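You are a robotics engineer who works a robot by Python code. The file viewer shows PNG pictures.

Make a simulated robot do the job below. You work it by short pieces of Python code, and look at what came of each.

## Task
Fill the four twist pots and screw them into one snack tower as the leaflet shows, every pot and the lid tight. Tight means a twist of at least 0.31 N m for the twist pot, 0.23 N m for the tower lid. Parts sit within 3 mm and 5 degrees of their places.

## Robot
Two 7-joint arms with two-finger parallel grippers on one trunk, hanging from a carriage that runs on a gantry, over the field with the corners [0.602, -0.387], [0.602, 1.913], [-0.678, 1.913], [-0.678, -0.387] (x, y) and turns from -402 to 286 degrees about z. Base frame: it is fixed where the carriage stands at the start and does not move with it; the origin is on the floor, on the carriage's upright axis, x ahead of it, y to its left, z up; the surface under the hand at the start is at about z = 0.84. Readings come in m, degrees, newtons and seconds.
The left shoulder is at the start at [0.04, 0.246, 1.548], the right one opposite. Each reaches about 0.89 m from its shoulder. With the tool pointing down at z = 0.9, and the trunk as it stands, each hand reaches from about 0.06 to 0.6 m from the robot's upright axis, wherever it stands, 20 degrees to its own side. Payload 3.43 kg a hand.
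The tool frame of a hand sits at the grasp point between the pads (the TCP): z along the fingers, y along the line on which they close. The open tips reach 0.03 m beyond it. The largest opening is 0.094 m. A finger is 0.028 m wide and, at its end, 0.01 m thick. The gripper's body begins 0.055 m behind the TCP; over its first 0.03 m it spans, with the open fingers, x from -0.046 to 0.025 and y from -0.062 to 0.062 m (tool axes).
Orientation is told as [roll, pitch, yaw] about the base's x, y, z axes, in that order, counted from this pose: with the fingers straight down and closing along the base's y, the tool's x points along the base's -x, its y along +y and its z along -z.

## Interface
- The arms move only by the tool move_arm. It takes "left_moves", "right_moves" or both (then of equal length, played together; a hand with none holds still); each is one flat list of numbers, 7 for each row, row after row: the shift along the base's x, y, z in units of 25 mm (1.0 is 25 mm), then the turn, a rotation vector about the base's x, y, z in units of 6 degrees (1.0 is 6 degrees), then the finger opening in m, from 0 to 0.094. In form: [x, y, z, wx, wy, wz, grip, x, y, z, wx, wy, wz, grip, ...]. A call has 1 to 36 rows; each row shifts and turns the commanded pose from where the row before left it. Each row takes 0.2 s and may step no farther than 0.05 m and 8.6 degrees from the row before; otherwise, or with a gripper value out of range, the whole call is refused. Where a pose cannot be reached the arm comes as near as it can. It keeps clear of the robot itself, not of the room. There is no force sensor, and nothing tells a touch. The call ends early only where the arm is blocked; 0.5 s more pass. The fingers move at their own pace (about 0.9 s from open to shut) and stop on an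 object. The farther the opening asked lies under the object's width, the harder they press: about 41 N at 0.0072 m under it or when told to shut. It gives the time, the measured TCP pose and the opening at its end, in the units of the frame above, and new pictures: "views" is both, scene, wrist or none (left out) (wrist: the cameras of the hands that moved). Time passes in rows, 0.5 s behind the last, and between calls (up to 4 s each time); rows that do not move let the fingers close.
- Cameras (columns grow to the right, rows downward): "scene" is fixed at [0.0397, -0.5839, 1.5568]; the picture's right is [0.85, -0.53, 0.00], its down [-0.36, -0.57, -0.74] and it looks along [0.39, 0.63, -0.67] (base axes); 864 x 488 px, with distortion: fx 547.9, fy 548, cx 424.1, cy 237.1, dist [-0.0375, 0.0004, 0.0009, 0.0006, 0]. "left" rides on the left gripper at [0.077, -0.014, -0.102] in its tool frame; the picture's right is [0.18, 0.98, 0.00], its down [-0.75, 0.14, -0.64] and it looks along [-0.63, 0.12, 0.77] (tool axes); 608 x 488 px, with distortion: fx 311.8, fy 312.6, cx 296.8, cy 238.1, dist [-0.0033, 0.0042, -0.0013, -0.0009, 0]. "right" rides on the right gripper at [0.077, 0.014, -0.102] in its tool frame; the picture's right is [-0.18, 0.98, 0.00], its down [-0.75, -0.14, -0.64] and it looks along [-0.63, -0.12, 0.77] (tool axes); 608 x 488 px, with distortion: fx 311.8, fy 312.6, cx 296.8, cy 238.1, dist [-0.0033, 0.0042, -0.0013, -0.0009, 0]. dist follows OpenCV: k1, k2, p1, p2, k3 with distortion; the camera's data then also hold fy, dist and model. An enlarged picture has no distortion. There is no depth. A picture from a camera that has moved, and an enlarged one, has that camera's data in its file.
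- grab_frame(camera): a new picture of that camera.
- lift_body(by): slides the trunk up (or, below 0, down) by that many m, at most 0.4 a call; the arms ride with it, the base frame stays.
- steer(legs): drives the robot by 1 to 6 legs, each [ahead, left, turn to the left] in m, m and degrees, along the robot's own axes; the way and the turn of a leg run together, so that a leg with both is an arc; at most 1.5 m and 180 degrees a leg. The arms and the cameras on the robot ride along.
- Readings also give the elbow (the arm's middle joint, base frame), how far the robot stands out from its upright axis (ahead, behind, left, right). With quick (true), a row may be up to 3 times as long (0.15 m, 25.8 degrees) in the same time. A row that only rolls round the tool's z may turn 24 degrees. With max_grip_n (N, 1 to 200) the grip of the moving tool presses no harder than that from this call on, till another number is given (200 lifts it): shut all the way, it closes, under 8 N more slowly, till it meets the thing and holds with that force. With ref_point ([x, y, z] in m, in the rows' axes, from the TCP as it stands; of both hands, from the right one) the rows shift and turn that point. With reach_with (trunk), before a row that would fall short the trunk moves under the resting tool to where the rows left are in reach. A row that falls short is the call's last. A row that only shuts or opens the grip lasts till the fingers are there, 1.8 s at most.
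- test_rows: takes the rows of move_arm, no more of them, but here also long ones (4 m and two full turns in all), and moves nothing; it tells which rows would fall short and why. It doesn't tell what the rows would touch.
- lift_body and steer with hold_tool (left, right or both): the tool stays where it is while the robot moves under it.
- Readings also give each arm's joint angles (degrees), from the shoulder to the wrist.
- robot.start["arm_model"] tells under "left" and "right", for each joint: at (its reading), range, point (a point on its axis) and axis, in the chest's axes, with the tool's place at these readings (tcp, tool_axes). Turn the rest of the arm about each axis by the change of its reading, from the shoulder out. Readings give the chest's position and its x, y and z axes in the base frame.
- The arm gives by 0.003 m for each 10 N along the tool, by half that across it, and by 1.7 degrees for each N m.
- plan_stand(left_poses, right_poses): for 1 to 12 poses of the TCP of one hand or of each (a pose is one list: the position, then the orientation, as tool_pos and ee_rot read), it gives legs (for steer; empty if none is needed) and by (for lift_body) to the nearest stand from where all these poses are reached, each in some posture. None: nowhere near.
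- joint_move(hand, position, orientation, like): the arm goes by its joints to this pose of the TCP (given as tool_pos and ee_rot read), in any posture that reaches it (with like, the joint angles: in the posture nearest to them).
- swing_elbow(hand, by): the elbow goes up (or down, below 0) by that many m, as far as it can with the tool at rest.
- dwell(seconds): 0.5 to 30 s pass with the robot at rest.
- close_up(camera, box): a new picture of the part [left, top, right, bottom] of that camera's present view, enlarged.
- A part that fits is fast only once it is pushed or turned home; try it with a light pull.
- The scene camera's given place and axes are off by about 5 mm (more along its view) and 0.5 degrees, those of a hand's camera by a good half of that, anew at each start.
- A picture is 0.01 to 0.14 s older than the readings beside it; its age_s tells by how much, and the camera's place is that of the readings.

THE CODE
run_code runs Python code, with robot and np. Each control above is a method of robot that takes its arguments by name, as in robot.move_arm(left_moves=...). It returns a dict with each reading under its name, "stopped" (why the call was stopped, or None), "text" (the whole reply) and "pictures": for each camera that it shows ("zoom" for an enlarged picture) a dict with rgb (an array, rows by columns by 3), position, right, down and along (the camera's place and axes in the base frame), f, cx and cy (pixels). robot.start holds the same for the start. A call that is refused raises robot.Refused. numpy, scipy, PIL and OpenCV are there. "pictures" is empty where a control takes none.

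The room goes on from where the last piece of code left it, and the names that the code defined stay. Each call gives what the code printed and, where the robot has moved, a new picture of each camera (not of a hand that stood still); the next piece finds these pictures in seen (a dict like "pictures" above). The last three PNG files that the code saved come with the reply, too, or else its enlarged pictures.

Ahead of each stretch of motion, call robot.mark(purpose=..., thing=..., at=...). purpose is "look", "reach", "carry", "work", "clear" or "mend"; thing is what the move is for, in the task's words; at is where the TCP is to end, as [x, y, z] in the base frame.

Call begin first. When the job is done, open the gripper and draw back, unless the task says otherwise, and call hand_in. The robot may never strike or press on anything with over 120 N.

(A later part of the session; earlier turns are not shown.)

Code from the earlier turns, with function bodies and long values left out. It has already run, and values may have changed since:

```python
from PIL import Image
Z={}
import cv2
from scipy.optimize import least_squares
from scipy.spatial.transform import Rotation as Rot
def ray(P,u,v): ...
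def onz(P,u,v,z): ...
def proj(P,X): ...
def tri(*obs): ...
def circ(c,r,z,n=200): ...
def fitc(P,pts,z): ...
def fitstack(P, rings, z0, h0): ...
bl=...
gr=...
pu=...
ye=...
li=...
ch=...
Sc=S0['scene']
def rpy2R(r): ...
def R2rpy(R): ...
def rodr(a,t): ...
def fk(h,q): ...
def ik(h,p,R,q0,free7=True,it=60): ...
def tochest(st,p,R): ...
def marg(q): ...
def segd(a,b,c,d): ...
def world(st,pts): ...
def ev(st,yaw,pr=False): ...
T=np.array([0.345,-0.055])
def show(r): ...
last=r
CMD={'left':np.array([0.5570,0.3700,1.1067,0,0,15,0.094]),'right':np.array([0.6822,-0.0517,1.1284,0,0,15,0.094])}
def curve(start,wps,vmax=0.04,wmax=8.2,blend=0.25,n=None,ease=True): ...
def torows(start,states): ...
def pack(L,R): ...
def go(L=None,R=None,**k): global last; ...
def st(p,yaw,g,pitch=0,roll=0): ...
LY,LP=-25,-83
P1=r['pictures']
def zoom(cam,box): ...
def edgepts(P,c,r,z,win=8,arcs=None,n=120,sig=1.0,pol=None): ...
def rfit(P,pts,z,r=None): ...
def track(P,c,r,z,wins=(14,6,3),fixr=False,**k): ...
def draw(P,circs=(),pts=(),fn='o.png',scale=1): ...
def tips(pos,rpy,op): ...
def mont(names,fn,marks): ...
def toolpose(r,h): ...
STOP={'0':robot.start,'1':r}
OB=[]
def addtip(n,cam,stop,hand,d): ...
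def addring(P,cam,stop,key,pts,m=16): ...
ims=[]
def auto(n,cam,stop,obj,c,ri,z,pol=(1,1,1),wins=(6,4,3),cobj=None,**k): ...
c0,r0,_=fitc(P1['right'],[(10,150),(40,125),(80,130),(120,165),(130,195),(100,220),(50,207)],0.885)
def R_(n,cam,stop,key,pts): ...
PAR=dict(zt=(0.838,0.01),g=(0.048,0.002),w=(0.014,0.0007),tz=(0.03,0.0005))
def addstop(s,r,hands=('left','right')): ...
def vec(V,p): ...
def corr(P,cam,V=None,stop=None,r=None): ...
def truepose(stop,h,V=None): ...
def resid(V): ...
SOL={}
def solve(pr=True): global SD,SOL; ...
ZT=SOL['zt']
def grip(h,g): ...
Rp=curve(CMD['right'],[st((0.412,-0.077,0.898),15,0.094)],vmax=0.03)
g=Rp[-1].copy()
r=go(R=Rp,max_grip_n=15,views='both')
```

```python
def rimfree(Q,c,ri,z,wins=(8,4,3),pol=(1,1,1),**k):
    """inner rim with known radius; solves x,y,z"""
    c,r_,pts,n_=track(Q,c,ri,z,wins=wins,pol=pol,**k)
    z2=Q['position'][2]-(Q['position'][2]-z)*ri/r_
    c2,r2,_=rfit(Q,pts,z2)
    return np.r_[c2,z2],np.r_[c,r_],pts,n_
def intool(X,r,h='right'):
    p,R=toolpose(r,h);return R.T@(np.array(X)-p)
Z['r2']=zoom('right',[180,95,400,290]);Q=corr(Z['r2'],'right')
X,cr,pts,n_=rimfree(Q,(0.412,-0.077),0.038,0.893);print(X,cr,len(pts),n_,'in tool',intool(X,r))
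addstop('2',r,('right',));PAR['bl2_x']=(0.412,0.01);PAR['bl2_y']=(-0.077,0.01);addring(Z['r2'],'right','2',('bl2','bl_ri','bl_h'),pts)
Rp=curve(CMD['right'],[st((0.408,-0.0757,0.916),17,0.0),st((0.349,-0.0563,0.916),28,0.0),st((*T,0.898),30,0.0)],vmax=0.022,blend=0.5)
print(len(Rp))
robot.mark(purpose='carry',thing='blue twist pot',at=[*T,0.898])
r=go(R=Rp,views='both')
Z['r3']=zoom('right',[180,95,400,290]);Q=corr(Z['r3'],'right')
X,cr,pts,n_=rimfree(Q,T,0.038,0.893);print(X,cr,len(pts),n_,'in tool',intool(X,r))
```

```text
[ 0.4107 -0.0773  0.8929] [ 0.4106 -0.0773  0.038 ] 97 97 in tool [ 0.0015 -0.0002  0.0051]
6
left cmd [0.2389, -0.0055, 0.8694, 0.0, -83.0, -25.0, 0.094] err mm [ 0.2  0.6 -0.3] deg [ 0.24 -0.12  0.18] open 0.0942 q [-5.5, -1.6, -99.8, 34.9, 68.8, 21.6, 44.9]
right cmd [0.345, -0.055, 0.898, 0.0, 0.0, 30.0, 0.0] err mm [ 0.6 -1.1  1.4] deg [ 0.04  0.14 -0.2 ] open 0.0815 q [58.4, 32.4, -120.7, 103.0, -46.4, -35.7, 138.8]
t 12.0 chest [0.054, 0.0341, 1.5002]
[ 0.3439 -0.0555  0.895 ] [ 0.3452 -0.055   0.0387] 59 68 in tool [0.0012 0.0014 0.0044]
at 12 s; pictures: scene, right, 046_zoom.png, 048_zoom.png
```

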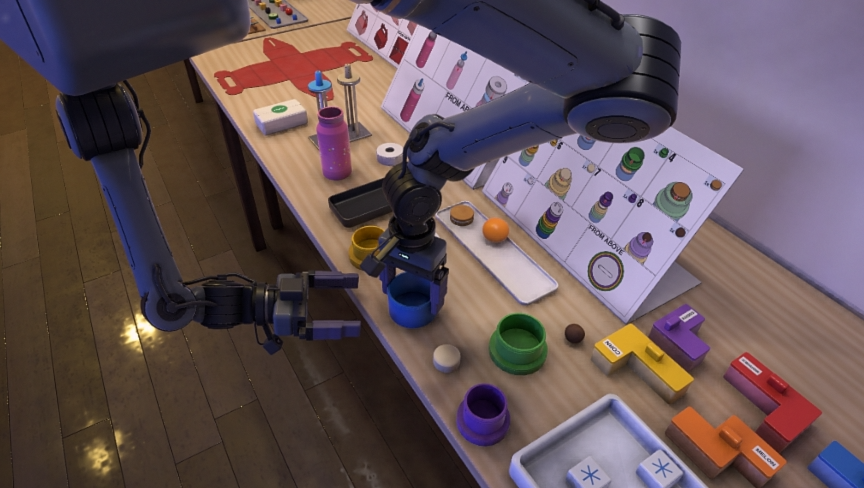

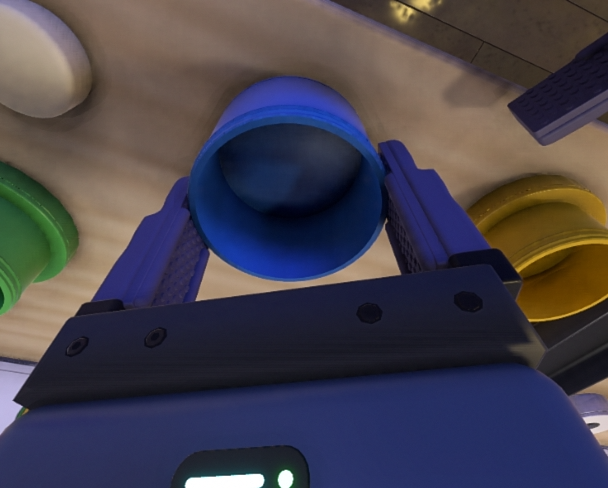

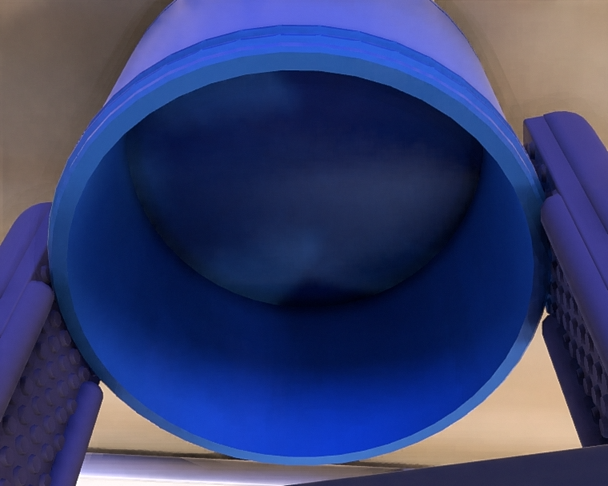

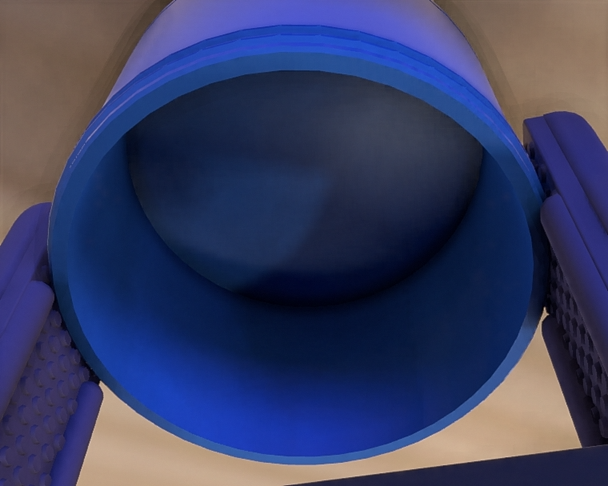

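```python
def ellfit(obs,x0):
    # spheroid: centre, a (horizontal), c (vertical)
    def f(x):
        out=[]
        for Q,pts in obs:
            for u,v in pts:
                o,d=ray(Q,u,v);s=np.array([x[3],x[3],x[4]]);oo=(o-x[:3])/s;dd=d/s;dd/=np.linalg.norm(dd)
                out.append((np.linalg.norm(oo-(oo@dd)*dd)-1)*x[3]*1000)
        return np.array(out)
    s=least_squares(f,x0,x_scale=0.001);return s.x,np.abs(s.fun).max()
Qe=corr(Z['e'],'scene');Qg=corr(Z['g'],'left',stop='0');Qh=corr(Z['h'],'right',stop='0');Qi=corr(Z['i'],'right',stop='0');Qb=corr(Z['b'],'scene')
print('orange',ellfit([(Qe,[(373,268),(392,220),(450,196),(510,217),(535,270),(512,322),(455,343),(396,321)]),(Qg,[(124,105),(145,62),(185,47),(240,68),(277,120),(288,168),(268,208),(222,224),(165,198),(135,152)]),(Qi,[(238,75),(255,125),(303,147),(380,122),(435,66),(247,25)])],[0.57,0.01,0.865,0.025,0.022]))
print('choc',ellfit([(Qb,[(616,215),(632,177),(668,162),(710,180),(733,224),(715,263),(675,277),(633,258)]),(Qh,[(124,72),(138,32),(165,17),(198,35),(213,72),(200,110),(165,126),(135,108)])],[0.535,-0.249,0.857,0.016,0.016]))
pe=[(180,165),(200,131),(250,118),(305,134),(323,165),(300,197),(250,210),(200,195)];pg=[(378,92),(398,45),(440,28),(490,58),(518,120),(505,168),(465,195),(415,175),(388,135)]
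for z in (0.856,0.858,0.86,0.862,0.864):print(z,fitc(Qe,pe,z),fitc(Qg,pg,z))
pb=[(182,208),(205,234),(252,246),(300,233),(319,208)]
for z in (0.841,0.843,0.845):print('bottom',z,fitc(Qe,pb,z))
Qs=corr(Sc,'scene');print('edge',onz(Qs,300,220,ZT),onz(Qs,490,487,ZT))
Q=corr(r['pictures']['right'],'right');print('edge',onz(Q,400,37,ZT),onz(Q,500,88,ZT))
```

```text
orange (array([0.5717, 0.0156, 0.8637, 0.0258, 0.0222]), np.float64(2.073654186712106))
choc (array([ 0.5352, -0.2451,  0.8557,  0.0159,  0.0155]), np.float64(0.6846932068060966))
0.856 (array([0.5542, 0.102 ]), np.float64(0.024215661697445098), np.float64(0.0007711888725509611)) (array([0.5491, 0.0964]), np.float64(0.02370469429902077), np.float64(0.0005301925604214094))
0.858 (array([0.5527, 0.1   ]), np.float64(0.024146181566535897), np.float64(0.000768976159782133)) (array([0.5488, 0.0968]), np.float64(0.02358592584809237), np.float64(0.0005275361182717313))
0.86 (array([0.5512, 0.098 ]), np.float64(0.024076701435634836), np.float64(0.0007667634470181553)) (array([0.5485, 0.0972]), np.float64(0.023467157397160848), np.float64(0.0005248796761159781))
0.862 (array([0.5497, 0.096 ]), np.float64(0.02400722130471995), np.float64(0.0007645507342447892)) (array([0.5482, 0.0976]), np.float64(0.023348388946230692), np.float64(0.0005222232339641558))
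0.864 (array([0.5482, 0.0941]), np.float64(0.0239377411738117), np.float64(0.0007623380214769569)) (array([0.548 , 0.0981]), np.float64(0.023229620495303152), np.float64(0.0005195667918134542))
bottom 0.841 (array([0.5533, 0.1003]), np.float64(0.023460997854064344), np.float64(0.00024432961458180705))
bottom 0.843 (array([0.5519, 0.0984]), np.float64(0.02339510106623473), np.float64(0.00024364334638405857))
bottom 0.845 (array([0.5504, 0.0965]), np.float64(0.023329204278387392), np.float64(0.00024295707818383291))
edge [0.2707 0.2652 0.841 ] [ 0.2772 -0.3677  0.841 ]
edge [ 0.2774 -0.0303  0.841 ] [0.2796 0.0248 0.841 ]
at 12 s; pictures: none, as the robot has not moved
```

```python
TC=np.array([0.3437,-0.0558]);LP=-82
zL=rpy2R([0,LP,LY])[:,2];HOLD=np.r_[TC,0.8605]-0.018*zL;print(HOLD)
robot.mark(purpose='clear',thing='blue twist pot',at=[*T,0.898])
o=grip('right',0.094)
Rp=curve(o,[st((*T,0.955),36,0.094),st((0.46,-0.02,0.975),75,0.085),st((0.571,0.015,0.955),110,0.075)],vmax=0.035,blend=0.4)
Lp=[CMD['left'].copy()]*3+curve(CMD['left'],[st(HOLD,LY,0.094,LP)],vmax=0.022)
print(len(Rp),len(Lp))
Lp+=[Lp[-1]]
g=Lp[-1].copy();g[6]=0;Lp+=[g]*max(4,len(Rp)-len(Lp))
t=robot.test_rows(**pack(Lp,Rp));print(t['text'])
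if 'every row' in t['text']:
    go(R=[o])
    robot.mark(purpose='reach',thing='orange (right hand), blue twist pot to hold (left hand)',at=[0.571,0.015,0.955])
    r=go(Lp,Rp,views='both')
```

```text
[ 0.3275 -0.0483  0.863 ]
12 9
every row is in reach
left cmd [0.2389, -0.0055, 0.8694, 0.0, -83.0, -25.0, 0.094] err mm [ 0.1  0.6 -0.3] deg [ 0.18 -0.2   0.08] open 0.0942 q [-5.5, -1.6, -99.8, 35.0, 68.8, 21.5, 44.9]
right cmd [0.345, -0.055, 0.898, 0.0, 0.0, 30.0, 0.094] err mm [ 1.9 -0.4 -0.8] deg [ 0.04  0.14 -0.2 ] open 0.0939 q [58.3, 32.4, -120.7, 102.8, -46.2, -35.6, 138.7]
t 12.8 chest [0.0539, 0.0342, 1.5001]
left cmd [0.3275, -0.0483, 0.863, 0.0, -82.0, -25.0, 0.0] err mm [-1.2 -0.2  0.4] deg [-0.15  0.07 -0.29] open 0.0801 q [-8.3, -8.5, -60.6, 39.6, 27.8, 39.4, 9.4]
right cmd [0.571, 0.015, 0.955, 0.0, 0.0, 110.0, 0.075] err mm [ 0.3 -0.1  0.8] deg [ 0.32  0.01 -0.4 ] open 0.075 q [76.2, 17.7, -123.4, 71.9, -50.1, -1.8, 52.8]
t 17.3 chest [0.0554, 0.0337, 1.5004]
at 17 s; pictures: scene, right, left
```

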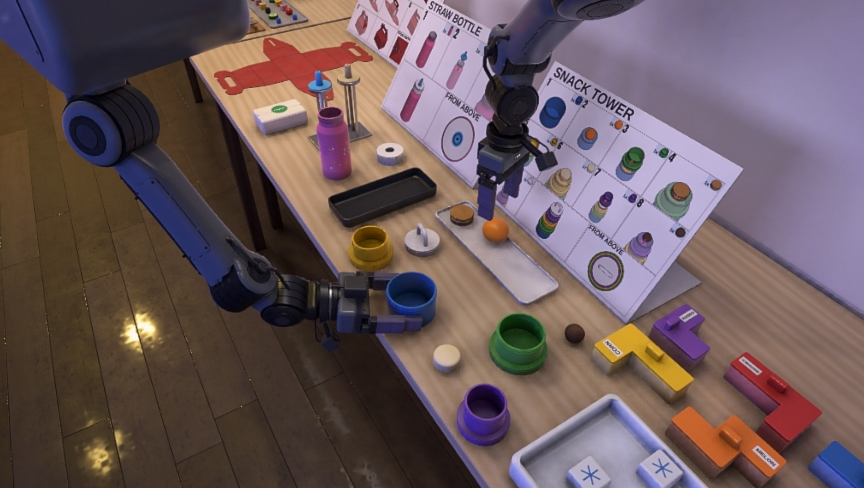

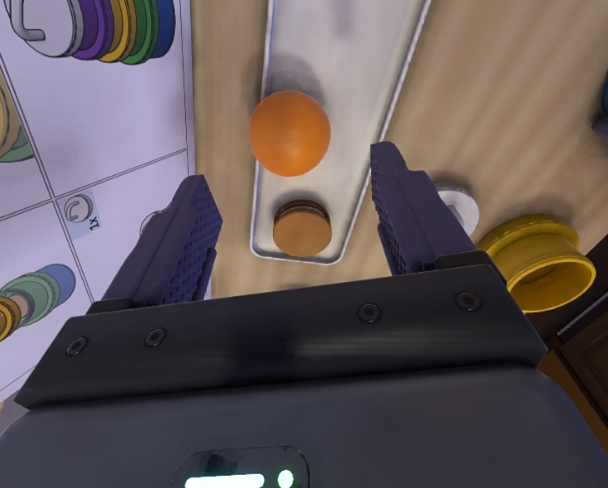

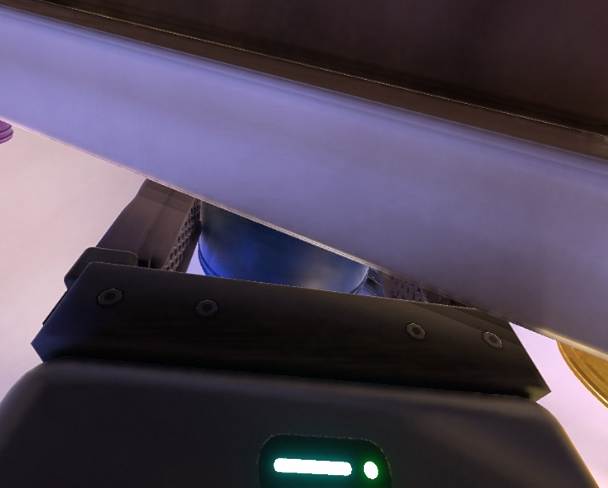

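```python
addstop('4',r)
Z['r_or']=zoom('right',[225,75,355,190]);Z['r_bi']=zoom('right',[255,190,350,270]);Z['s_T']=zoom('scene',[330,255,474,345])
def blob(P,mask,seed):
    n,lab=cv2.connectedComponents(mask.astype(np.uint8));m=(lab==lab[seed[1],seed[0]]).astype(np.uint8)
    cs,_=cv2.findContours(m,cv2.RETR_EXTERNAL,cv2.CHAIN_APPROX_NONE);c=max(cs,key=len)[:,0].astype(float);return c[::max(1,len(c)//40)]
def sat(P,lo=150):
    hsv=cv2.cvtColor(cv2.GaussianBlur(np.ascontiguousarray(P['rgb']),(0,0),1),cv2.COLOR_RGB2HSV);return (hsv[...,1]>lo)&(hsv[...,0]<22)
c1=blob(Z['r_or'],sat(Z['r_or'],135),(300,300));c2=blob(Z['e'],sat(Z['e'],150),(454,300))
Qo=corr(Z['r_or'],'right')
print(ellfit([(Qo,c1),(Qe,c2)],[0.57,0.015,0.865,0.025,0.022]))
draw(Z['r_or'],[],c1,'o1.png');Image.fromarray(Z['r_bi']['rgb']).save('o2.png')
Q=corr(Z['s_T'],'scene');c,r_,pts,n_=track(Q,TC,0.038,0.8931,wins=(8,4,3),pol=(1,1,1));print('tower by scene',c,r_,len(pts));draw(Z['s_T'],[],pts,'o3.png')
```

```text
(array([0.5733, 0.0156, 0.8646, 0.0252, 0.0196]), np.float64(1.3198845670581227))
tower by scene [ 0.3432 -0.056 ] 0.0378845650976314 120
at 17 s; pictures: o1.png, o2.png, o3.png
```

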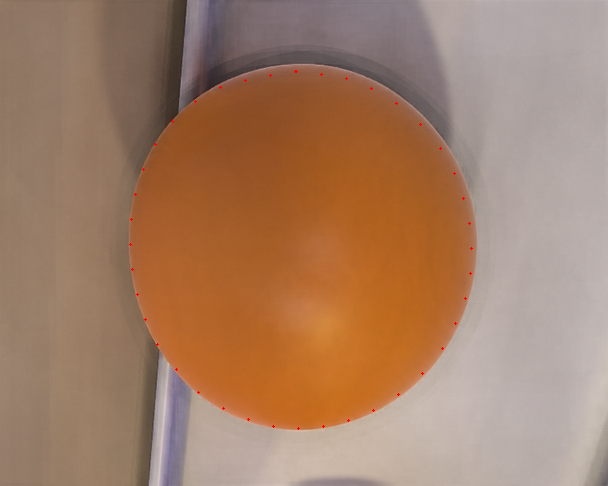

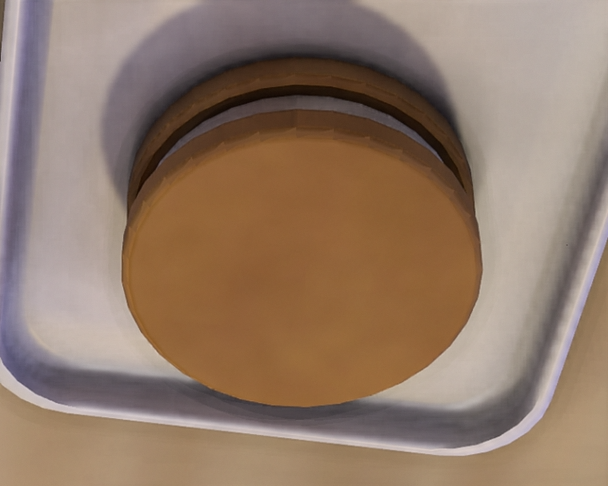

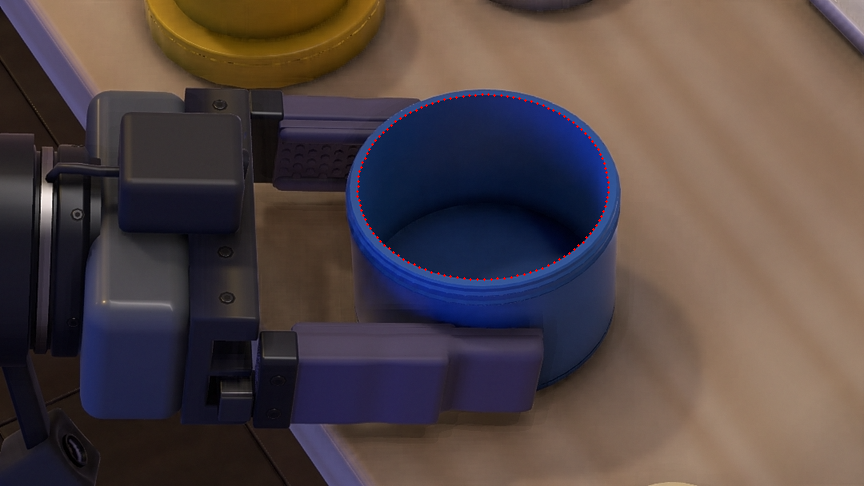

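```python
eo=ellfit([(Qo,[(129,245),(150,152),(220,84),(303,64),(385,86),(455,160),(477,245),(450,345),(380,411),(300,430),(215,407),(150,335)]),(Qe,[(373,268),(392,220),(450,196),(510,217),(535,270),(512,322),(455,343),(396,321)])],[0.57,0.015,0.865,0.025,0.022]);print(eo)
Qbi=corr(Z['r_bi'],'right');pbi=[(123,265),(148,193),(215,146),(300,129),(390,146),(455,195),(481,262),(455,335),(385,390),(300,406),(215,390),(148,335)]
for z in (0.858,0.86,0.862):print(z,fitc(Qbi,pbi,z),fitc(Qe,pe,z))
for z in (0.842,0.844,0.846):print('bottom',z,fitc(Qbi,[(140,150),(180,98),(240,66),(300,57),(370,69),(430,103),(465,160)],z))
OR=eo[0][:3].copy()
tp=[OR[0],OR[1],0.889]
Rp=curve(CMD['right'],[st(tp,110,0.072)],vmax=0.03);g=Rp[-1].copy();g[6]=0;Rp.append(g)
robot.mark(purpose='reach',thing='orange',at=tp)
r=go(R=Rp,max_grip_n=9,views='both')
```

```text
(array([0.5731, 0.015 , 0.8644, 0.0258, 0.0218]), np.float64(0.7800702546248068))
0.858 (array([0.5512, 0.0979]), np.float64(0.02398920432503207), np.float64(0.0004275165793728927)) (array([0.5527, 0.1   ]), np.float64(0.024146181566535897), np.float64(0.000768976159782133))
0.86 (array([0.5515, 0.0963]), np.float64(0.023744808802984012), np.float64(0.00042316115615075034)) (array([0.5512, 0.098 ]), np.float64(0.024076701435634836), np.float64(0.0007667634470181553))
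0.862 (array([0.5518, 0.0946]), np.float64(0.02350041328093176), np.float64(0.0004188057329241532)) (array([0.5497, 0.096 ]), np.float64(0.02400722130471995), np.float64(0.0007645507342447892))
bottom 0.842 (array([0.5513, 0.0973]), np.float64(0.023710716955621946), np.float64(0.000116500536456135))
bottom 0.844 (array([0.5516, 0.0958]), np.float64(0.023487362394192707), np.float64(0.00011540310332916817))
bottom 0.846 (array([0.5519, 0.0943]), np.float64(0.023264007832754143), np.float64(0.00011430567019575857))
left cmd [0.3275, -0.0483, 0.863, 0.0, -82.0, -25.0, 0.0] err mm [-1.3 -0.3  0.4] deg [-0.15  0.07 -0.29] open 0.0801 q [-8.3, -8.5, -60.5, 39.6, 27.8, 39.4, 9.4]
right cmd [0.5731, 0.015, 0.889, 0.0, 0.0, 110.0, 0.0] err mm [ 0.6 -1.1  0.3] deg [-0.06 -0.13 -0.1 ] open 0.0505 q [67.7, 11.9, -125.0, 57.1, -45.5, 0.6, 47.5]
t 20.9 chest [0.0554, 0.0337, 1.5004]
at 21 s; pictures: scene, right
```

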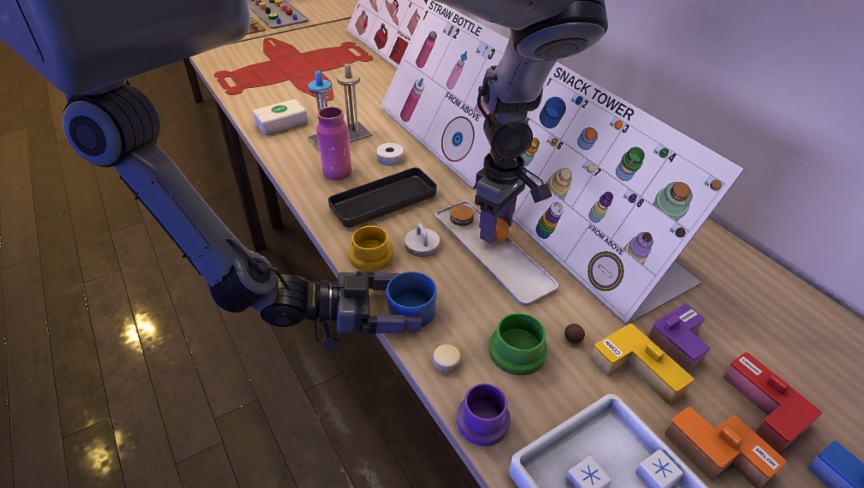

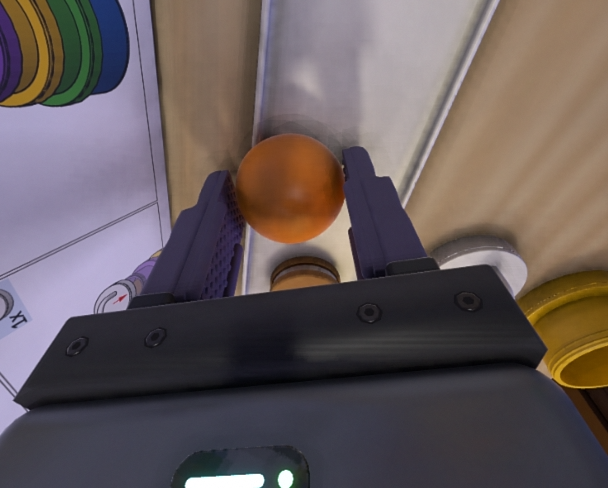

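```python
TC=np.array([0.3434,-0.056])
tp=[*TC,0.9255]
Rp=curve(CMD['right'],[st((OR[0]-0.004,OR[1]-0.001,0.965),122,0),st((*TC,0.975),190,0),st(tp,200,0)],vmax=0.035,blend=0.4)
print(len(Rp),np.array(Rp)[:,[0,1,2,5]])
robot.mark(purpose='carry',thing='orange',at=tp)
r=go(R=Rp,views='both')
```

```text
13 [[  0.572    0.0148   0.9095 113.2324]
 [  0.569    0.0139   0.9434 118.9551]
 [  0.5507   0.0083   0.9616 126.94  ]
 [  0.5261   0.0007   0.9668 134.9457]
 [  0.4996  -0.0075   0.9681 142.9513]
 [  0.473   -0.0158   0.9693 150.957 ]
 [  0.4464  -0.024    0.9704 158.9626]
 [  0.4199  -0.0323   0.9716 166.9683]
 [  0.3933  -0.0405   0.9728 174.9739]
 [  0.3669  -0.0487   0.9736 182.9796]
 [  0.3465  -0.0551   0.9654 190.9852]
 [  0.3434  -0.056    0.9409 196.8936]
 [  0.3434  -0.056    0.9255 200.    ]]
left cmd [0.3275, -0.0483, 0.863, 0.0, -82.0, -25.0, 0.0] err mm [-1.6  0.1  0.4] deg [-0.14  0.06 -0.19] open 0.0801 q [-8.7, -8.4, -59.5, 40.2, 26.5, 39.5, 8.1]
right cmd [0.3434, -0.056, 0.9255, 0.0, 0.0, 200.0, 0.0] err mm [0.2 0.3 0.7] deg [ 0.03  0.22 -0.  ] open 0.0505 q [64.8, 31.4, -125.4, 108.3, -47.7, -34.4, -24.5]
t 24.0 chest [0.0554, 0.0337, 1.5003]
at 24 s; pictures: scene, right
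```

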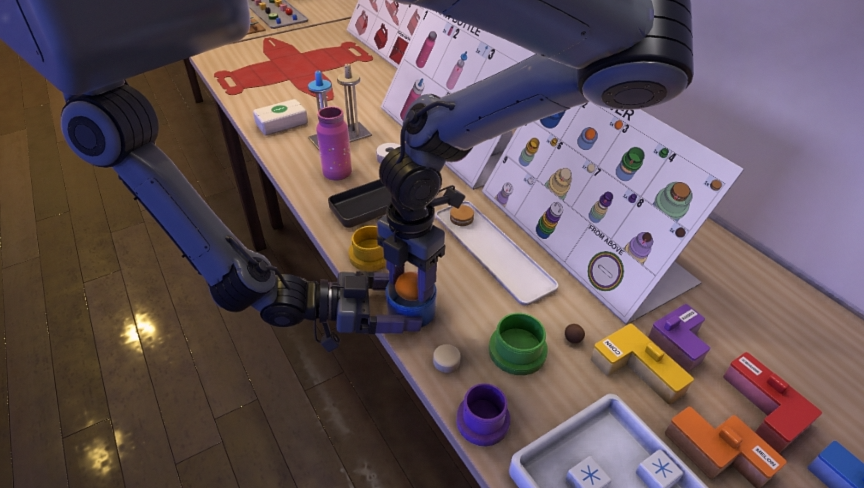

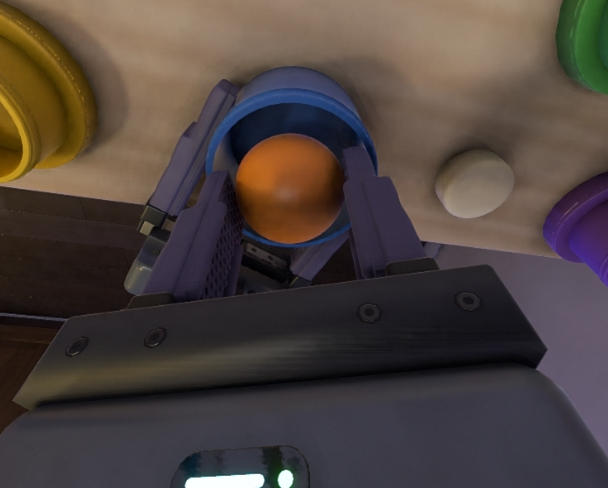

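```python
robot.mark(purpose='clear',thing='orange',at=tp)
r=go(R=[grip('right',0.058)],views='both')
addstop('5',r,('right',))
Z['r5']=zoom('right',[185,60,400,260]);Z['r5c']=zoom('right',[420,135,530,230])
```

```text
left cmd [0.3275, -0.0483, 0.863, 0.0, -82.0, -25.0, 0.0] err mm [-1.6 -0.   0.4] deg [-0.14  0.06 -0.19] open 0.0801 q [-8.7, -8.4, -59.5, 40.2, 26.5, 39.5, 8.1]
right cmd [0.3434, -0.056, 0.9255, 0.0, 0.0, 200.0, 0.058] err mm [0.2 0.2 0.6] deg [ 0.03  0.22 -0.  ] open 0.0578 q [64.8, 31.4, -125.4, 108.4, -47.7, -34.4, -24.5]
t 24.5 chest [0.0554, 0.0337, 1.5002]
at 25 s; pictures: scene, right, 062_zoom.png, 063_zoom.png
```

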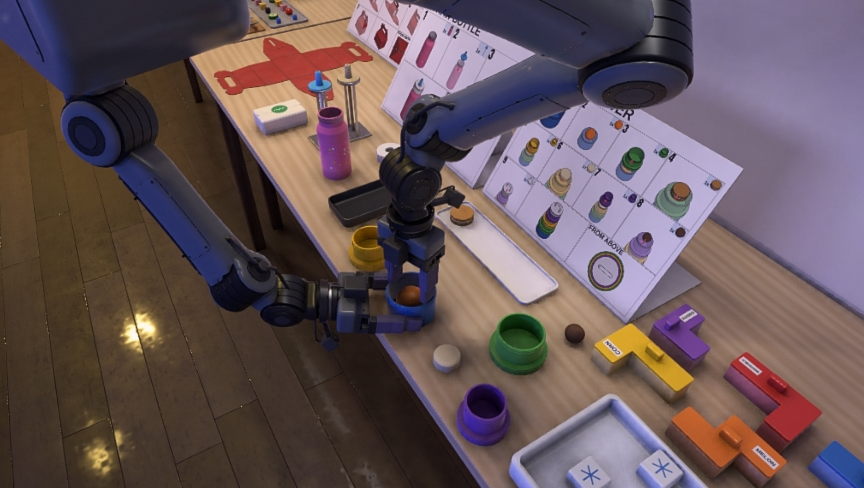

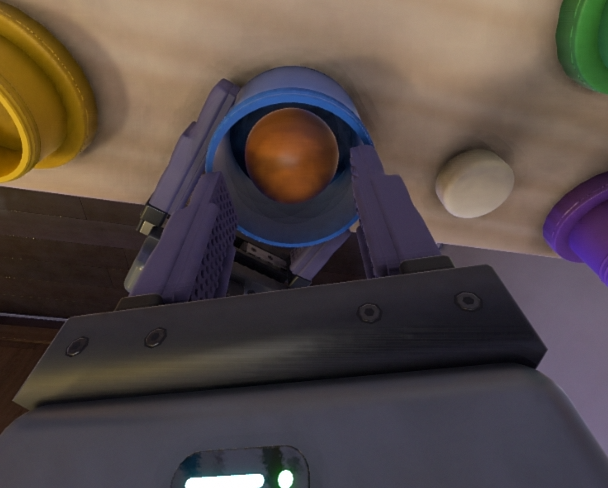

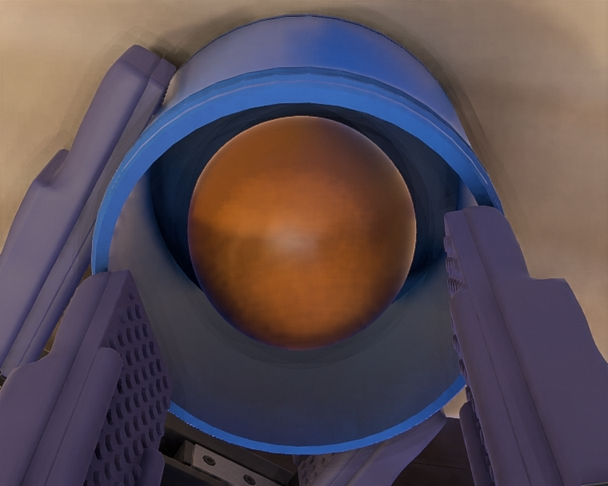

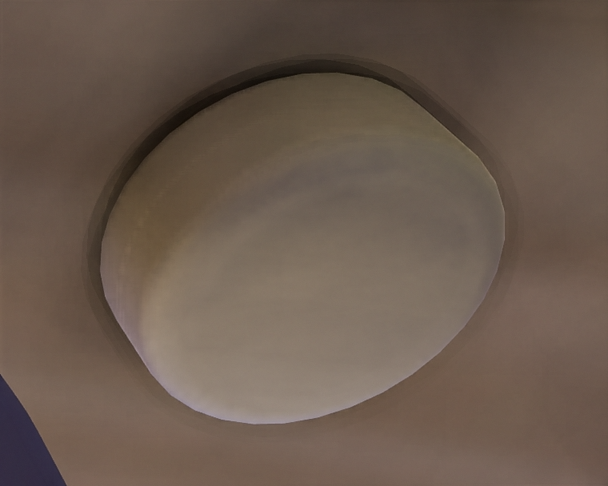

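```python
def rim(n,cam,c,ri,z,stop=None,wins=(10,5,3),pol=(0,0.5,1),**k):
    Q=corr(Z[n],cam,stop=stop);c,r_,pts,n_=track(Q,c,ri,z,wins=wins,pol=pol,**k);print(n,c,round(r_,5),len(pts),n_);return c,r_,pts
c,r_,pts=rim('r5','right',TC,0.038,0.8931,arcs=[(-50,95),(150,245)]);draw(Z['r5'],[],pts,'o1.png')
PAR['T_x']=(TC[0],0.01);PAR['T_y']=(TC[1],0.01);addring(Z['r5'],'right','5',('T','bl_ri','bl_h'),pts)
c,r_,pts=rim('s_T','scene',TC,0.038,0.8931);addring(Z['s_T'],'scene','4',('T','bl_ri','bl_h'),pts)
solve()
GR=np.array([SOL['gr_x'],SOL['gr_y']]);tp=[*GR,0.893]
Rp=curve(CMD['right'],[st((*TC,0.96),212,0.07),st((*GR,0.965),285,0.09),st(tp,300,0.09)],vmax=0.032,blend=0.35)
g=Rp[-1].copy();g[6]=0;Rp.append(g);print(len(Rp),np.array(Rp)[:,[0,1,2,5]])
print(robot.test_rows(**pack(None,Rp))['text'])
```

```text
r5 [ 0.3437 -0.0569] 0.03757 77 79
s_T [ 0.3432 -0.056 ] 0.03788 120 120
cost 70.32747576866515 407
{'zt': (0.8409, 0.0005), 'g': (0.0481, 0.0001), 'w': (0.014, 0.0001), 'tz': (0.0298, 0.0004), 'bl_x': (0.4119, 0.0003), 'bl_y': (-0.0772, 0.0003), 'gr_x': (0.444, 0.0004), 'gr_y': (-0.2158, 0.0004), 'pu_x': (0.3251, 0.0005), 'pu_y': (-0.2861, 0.0005), 'ye_x': (0.3462, 0.0004), 'ye_y': (0.0987, 0.0005), 'li_x': (0.4435, 0.0005), 'li_y': (0.0744, 0.0006), 'ch_x': (0.3362, 0.0005), 'ch_y': (-0.1752, 0.0005), 'bl_ri': (0.0379, 0.0001), 'gr_ri': (0.0339, 0.0001), 'ye_ri': (0.0299, 0.0001), 'pu_ri': (0.0259, 0.0001), 'bl_rb': (0.0407, 0.0002), 'gr_rs': (0.0457, 0.0002), 'ye_rs': (0.0417, 0.0003), 'pu_rs': (0.0379, 0.0002), 'li_rs': (0.0336, 0.0004), 'li_rt': (0.0331, 0.0002), 'ch_r': (0.0202, 0.0003), 'ch_rb': (0.0199, 0.0003), 'bl_h': (0.0521, 0.0003), 'gr_h': (0.0491, 0.0003), 'ye_h': (0.0458, 0.0004), 'pu_h': (0.0507, 0.0004), 'li_h': (0.0143, 0.0005), 'ch_h': (0.0185, 0.0004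), 'scene_t0': (0.0002, 0.0014), 'scene_r0': (0.0084, 0.0011), 'scene_t1': (0.004, 0.0011), 'scene_r1': (-0.0032, 0.0015), 'scene_t2': (0.0009, 0.0013), 'scene_r2': (-0.0106, 0.001), 'left_t0': (0.0009, 0.0005), 'left_r0': (-0.0009, 0.0023), 'left_t1': (-0.0003, 0.0005), 'left_r1': (-0.0007, 0.0026), 'left_t2': (0.0001, 0.0006), 'left_r2': (0.0012, 0.0018), 'right_t0': (0.0032, 0.0003), 'right_r0': (0.0014, 0.0017), 'right_t1': (-0.0002, 0.0004), 'right_r1': (0.0004, 0.0017), 'right_t2': (0.0033, 0.0004), 'right_r2': (0.0005, 0.0015), 'bl2_x': (0.4104, 0.0006), 'bl2_y': (-0.0774, 0.0006), 'T_x': (0.3431, 0.0004), 'T_y': (-0.0563, 0.0003)}
15 [[  0.3434  -0.056    0.9392 204.7788]
 [  0.346   -0.0602   0.9568 212.7434]
 [  0.3554  -0.0751   0.9606 220.7081]
 [  0.3664  -0.0925   0.9611 228.6727]
 [  0.3773  -0.1099   0.9617 236.6374]
 [  0.3883  -0.1274   0.9622 244.602 ]
 [  0.3993  -0.1448   0.9628 252.5667]
 [  0.4103  -0.1622   0.9633 260.5313]
 [  0.4212  -0.1797   0.9639 268.4959]
 [  0.432   -0.1967   0.9636 276.4606]
 [  0.4408  -0.2107   0.9564 284.4252]
 [  0.444   -0.2158   0.9319 291.9058]
 [  0.444   -0.2158   0.907  297.0861]
 [  0.444   -0.2158   0.893  300.    ]
 [  0.444   -0.2158   0.893  300.    ]]
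every row is in reach
at 25 s; pictures: scene, o1.png
```

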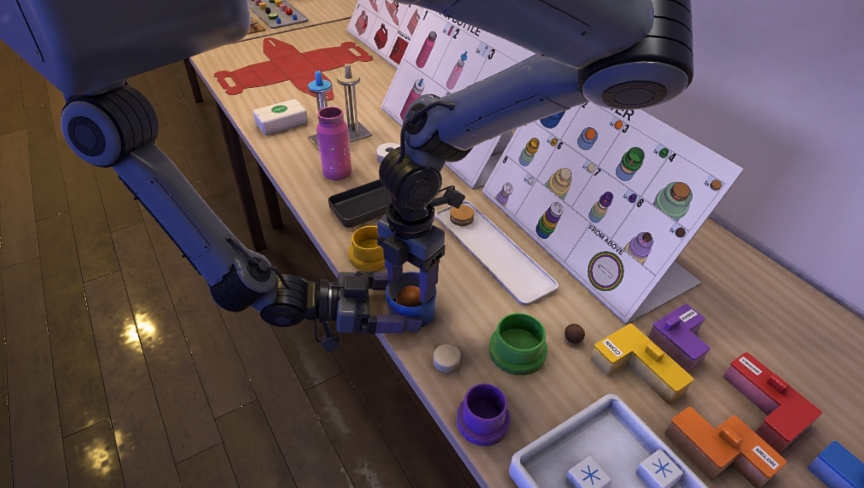

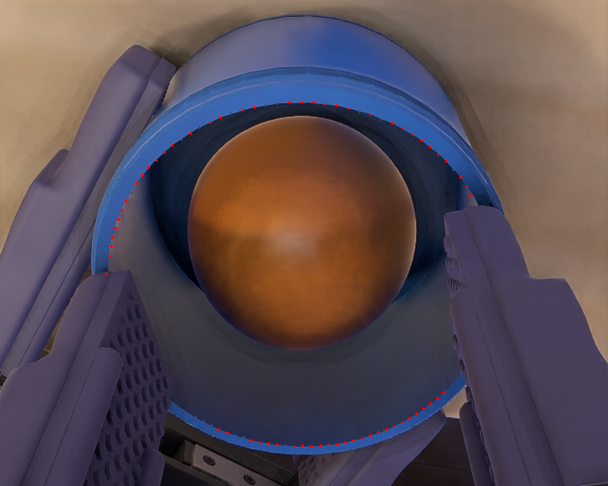

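```python
robot.mark(purpose='reach',thing='green twist pot',at=tp)
r=go(R=Rp,max_grip_n=16,views='both')
def held(n,ri,z,c=None,pol=(1,1,1),**k):
    Z[n]=zoom('right',[185,85,400,295]);Q=corr(Z[n],'right')
    c=np.array(last['right_tool_pos'][:2]) if c is None else c
    X,cr,pts,n_=rimfree(Q,c,ri,z,wins=(12,8,4,3),pol=pol,**k);it=intool(X,last)
    print('rim',X,'at given z',cr,len(pts),n_,'in tool',it);draw(Z[n],[],pts,'o1.png');return it,pts
it,pts=held('r6',0.0339,0.890)
```

```text
left cmd [0.3275, -0.0483, 0.863, 0.0, -82.0, -25.0, 0.0] err mm [-1.5 -0.1  0.4] deg [-0.14  0.06 -0.19] open 0.0801 q [-8.8, -8.2, -59.7, 40.6, 26.5, 39.3, 8.1]
right cmd [0.444, -0.2158, 0.893, 0.0, 0.0, 300.0, 0.0] err mm [ 0.3 -1.6  0.2] deg [ 0.04  0.14 -0.1 ] open 0.0736 q [66.2, 52.2, -128.7, 96.3, -33.1, -19.5, -156.1]
t 29.0 chest [0.0545, 0.034, 1.4996]
rim [ 0.4435 -0.2146  0.8939] at given z [ 0.4443 -0.2174  0.0352] 72 77 in tool [ 0.0028  0.0006 -0.0007]
at 29 s; pictures: scene, right, o1.png
```

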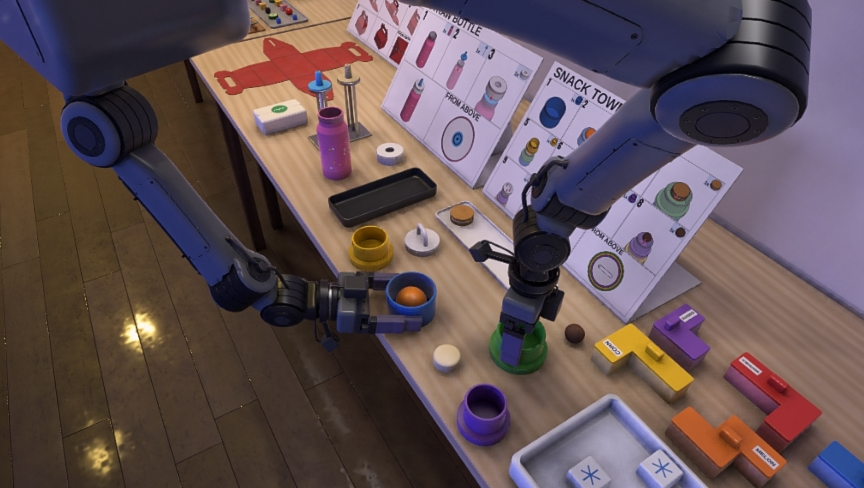

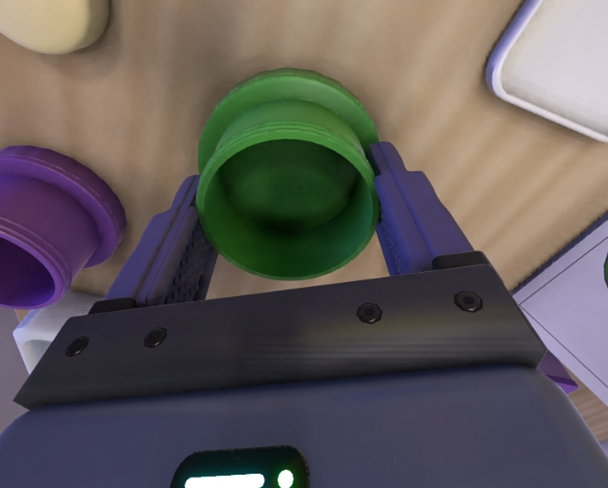

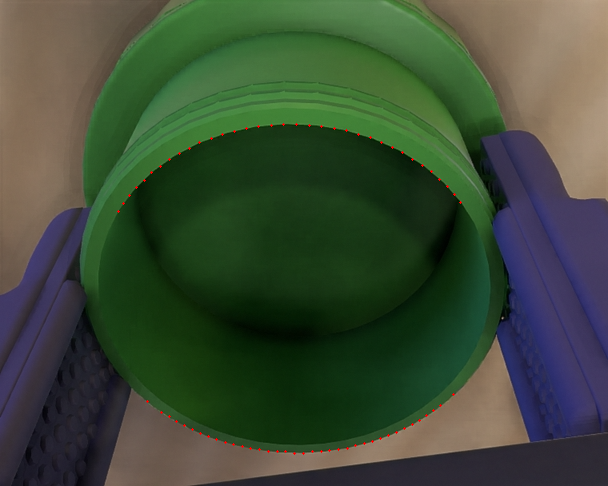

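```python
def rimfrom(n,cam,seed,ri,z,pol=(1,1,1),r=None,fn='o1.png',wins=(4,3,2.5),**k):
    Q=corr(Z[n],cam);c,r0,e=fitc(Q,seed,z)
    X,cr,pts,n_=rimfree(Q,c,ri,z,wins=wins,pol=pol,**k) if False else (None,)*4
    c,r_,pts,n_=track(Q,c,r0,z,wins=wins,pol=pol,**k)
    z2=Q['position'][2]-(Q['position'][2]-z)*ri/r_;c2,_,_=rfit(Q,pts,z2);X=np.r_[c2,z2]
    print(n,'rim',X,'| at z',z,c,round(r_,5),len(pts),n_,'| in tool',intool(X,r or last));draw(Z[n],[],pts,fn);return X,pts
X,pts=rimfrom('r6','right',[(99,280),(135,190),(210,140),(290,125),(380,138),(455,195),(490,275),(465,370),(390,428),(295,445),(200,425),(125,360)],0.0339,0.890,pol=(1,0.5,1))
addstop('6',r,('right',))
Z['r6s']=zoom('right',[190,55,390,190])
```

```text
r6 rim [ 0.4438 -0.216   0.8903] | at z 0.89 [ 0.4438 -0.2162] 0.03399 105 105 | in tool [0.0015 0.0003 0.0029]
at 29 s; pictures: o1.png
```

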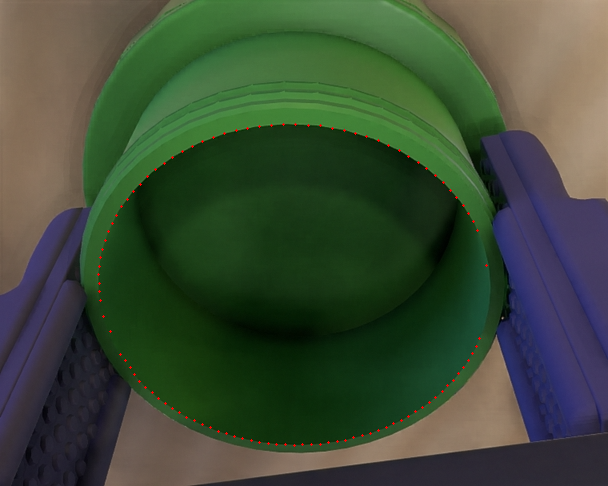

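```python
TC=np.array([0.3431,-0.0563]);OFF=np.array([0.0013,0.0001,0])
def onT(z,yaw,g=0.0):
    d=rpy2R([0,0,yaw])@OFF;return st((TC[0]-d[0],TC[1]-d[1],z),yaw,g)
end=onT(0.950,338)
Rp=curve(CMD['right'],[st((*GR,0.972),306,0),onT(0.975,333),end],vmax=0.032,blend=0.4)
print(np.array(Rp)[:,[0,1,2,5]])
robot.mark(purpose='carry',thing='green twist pot',at=end[:3].tolist())
r=go(R=Rp,views='both')
Z['s7']=zoom('scene',[350,245,494,335]);Z['r7']=zoom('right',[185,50,400,295])
```

```text
[[  0.444   -0.2158   0.9113 301.3924]
 [  0.4439  -0.2157   0.9419 303.7326]
 [  0.4347  -0.2011   0.965  307.9529]
 [  0.419   -0.176    0.9721 312.7082]
 [  0.4028  -0.1502   0.9732 317.1539]
 [  0.3865  -0.1243   0.9737 321.5526]
 [  0.3703  -0.0984   0.9742 325.9512]
 [  0.354   -0.0726   0.9747 330.3574]
 [  0.3442  -0.0569   0.9637 335.2501]
 [  0.3443  -0.0569   0.95   338.    ]]
left cmd [0.3275, -0.0483, 0.863, 0.0, -82.0, -25.0, 0.0] err mm [-1.6 -0.   0.4] deg [-0.14  0.06 -0.19] open 0.0801 q [-8.8, -8.2, -59.7, 40.6, 26.5, 39.3, 8.1]
right cmd [0.3443, -0.0569, 0.95, 0.0, 0.0, 338.0, 0.0] err mm [-0.4 -0.2 -0.1] deg [ 0.   0.  -0.2] open 0.0735 q [68.6, 31.6, -126.5, 112.7, -50.0, -34.0, -158.3]
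t 31.4 chest [0.0545, 0.034, 1.4996]
at 31 s; pictures: scene, right, 072_zoom.png, 073_zoom.png
```

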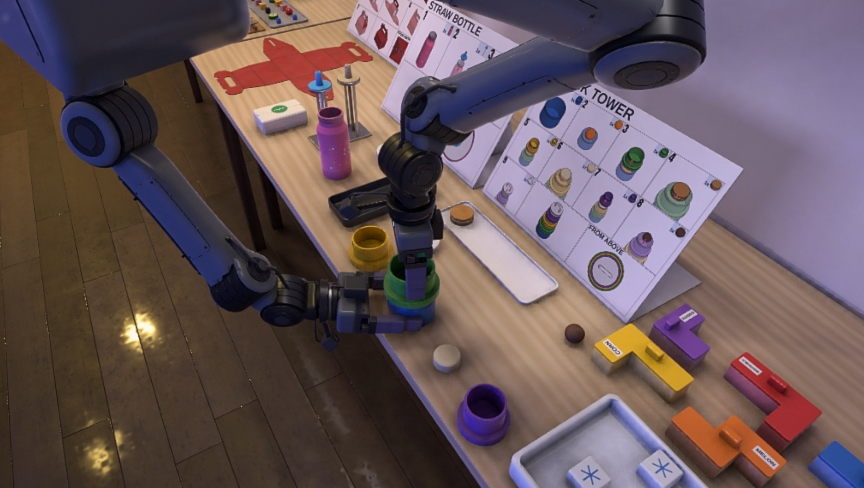

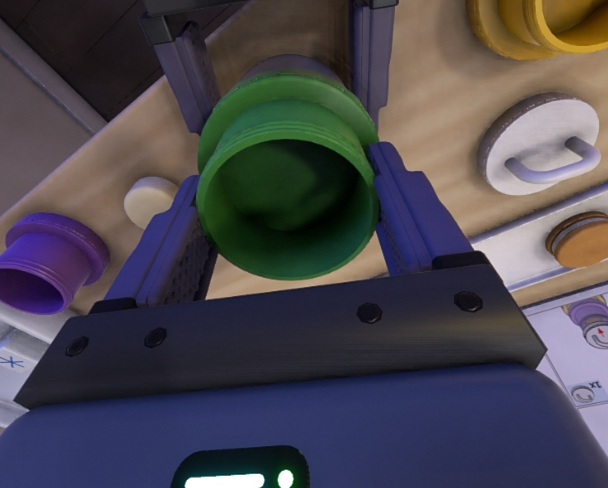

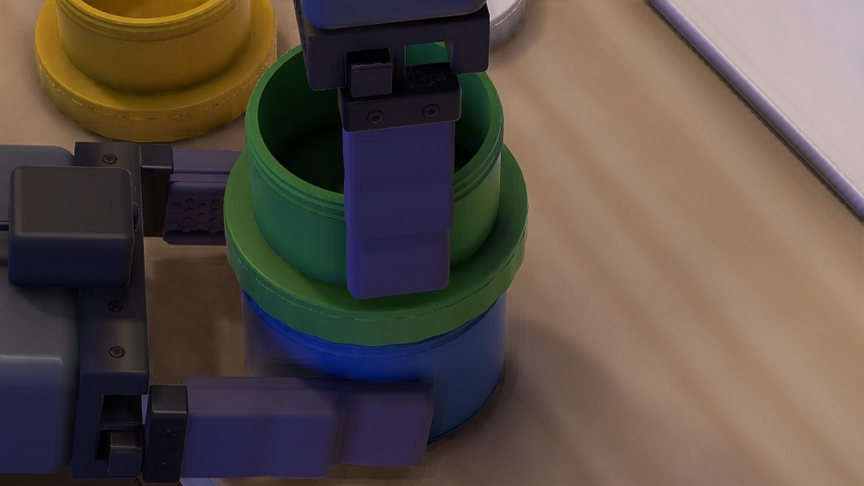

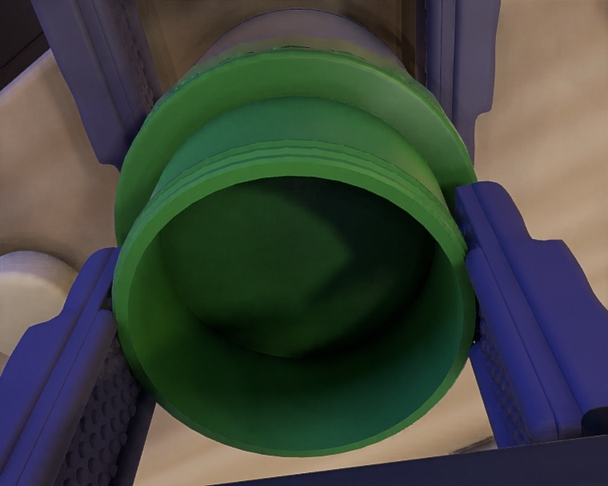

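```python
Qs7=corr(Z['s7'],'scene');Qr7=corr(Z['r7'],'right')
draw(Qs7,[(TC,0.0339,0.947),(TC,0.0457,0.898),(TC,0.0455,0.9125),(TC,0.0407,0.841)],fn='o1.png',scale=1.5)
draw(Qr7,[(TC,0.0339,0.947),(TC,0.0457,0.898),(TC,0.0407,0.841)],fn='o2.png',scale=1.5)
c,r_,pts,n_=track(Qs7,TC,0.0339,0.947,wins=(5,3),pol=(1,1,1),fixr=True,arcs=[(130,225),(280,355)]);print('green by scene',c,len(pts),n_)
print('blue base by hand cam',rfit(Qr7,[(215,43),(250,19),(297,9),(345,18),(385,46)],0.841,0.0407))
```

```text
green by scene [ 0.3434 -0.0566] 57 57
blue base by hand cam (array([ 0.3429, -0.0567]), 0.0407, array([ True,  True,  True,  True,  True]))
at 31 s; pictures: o1.png, o2.png
```

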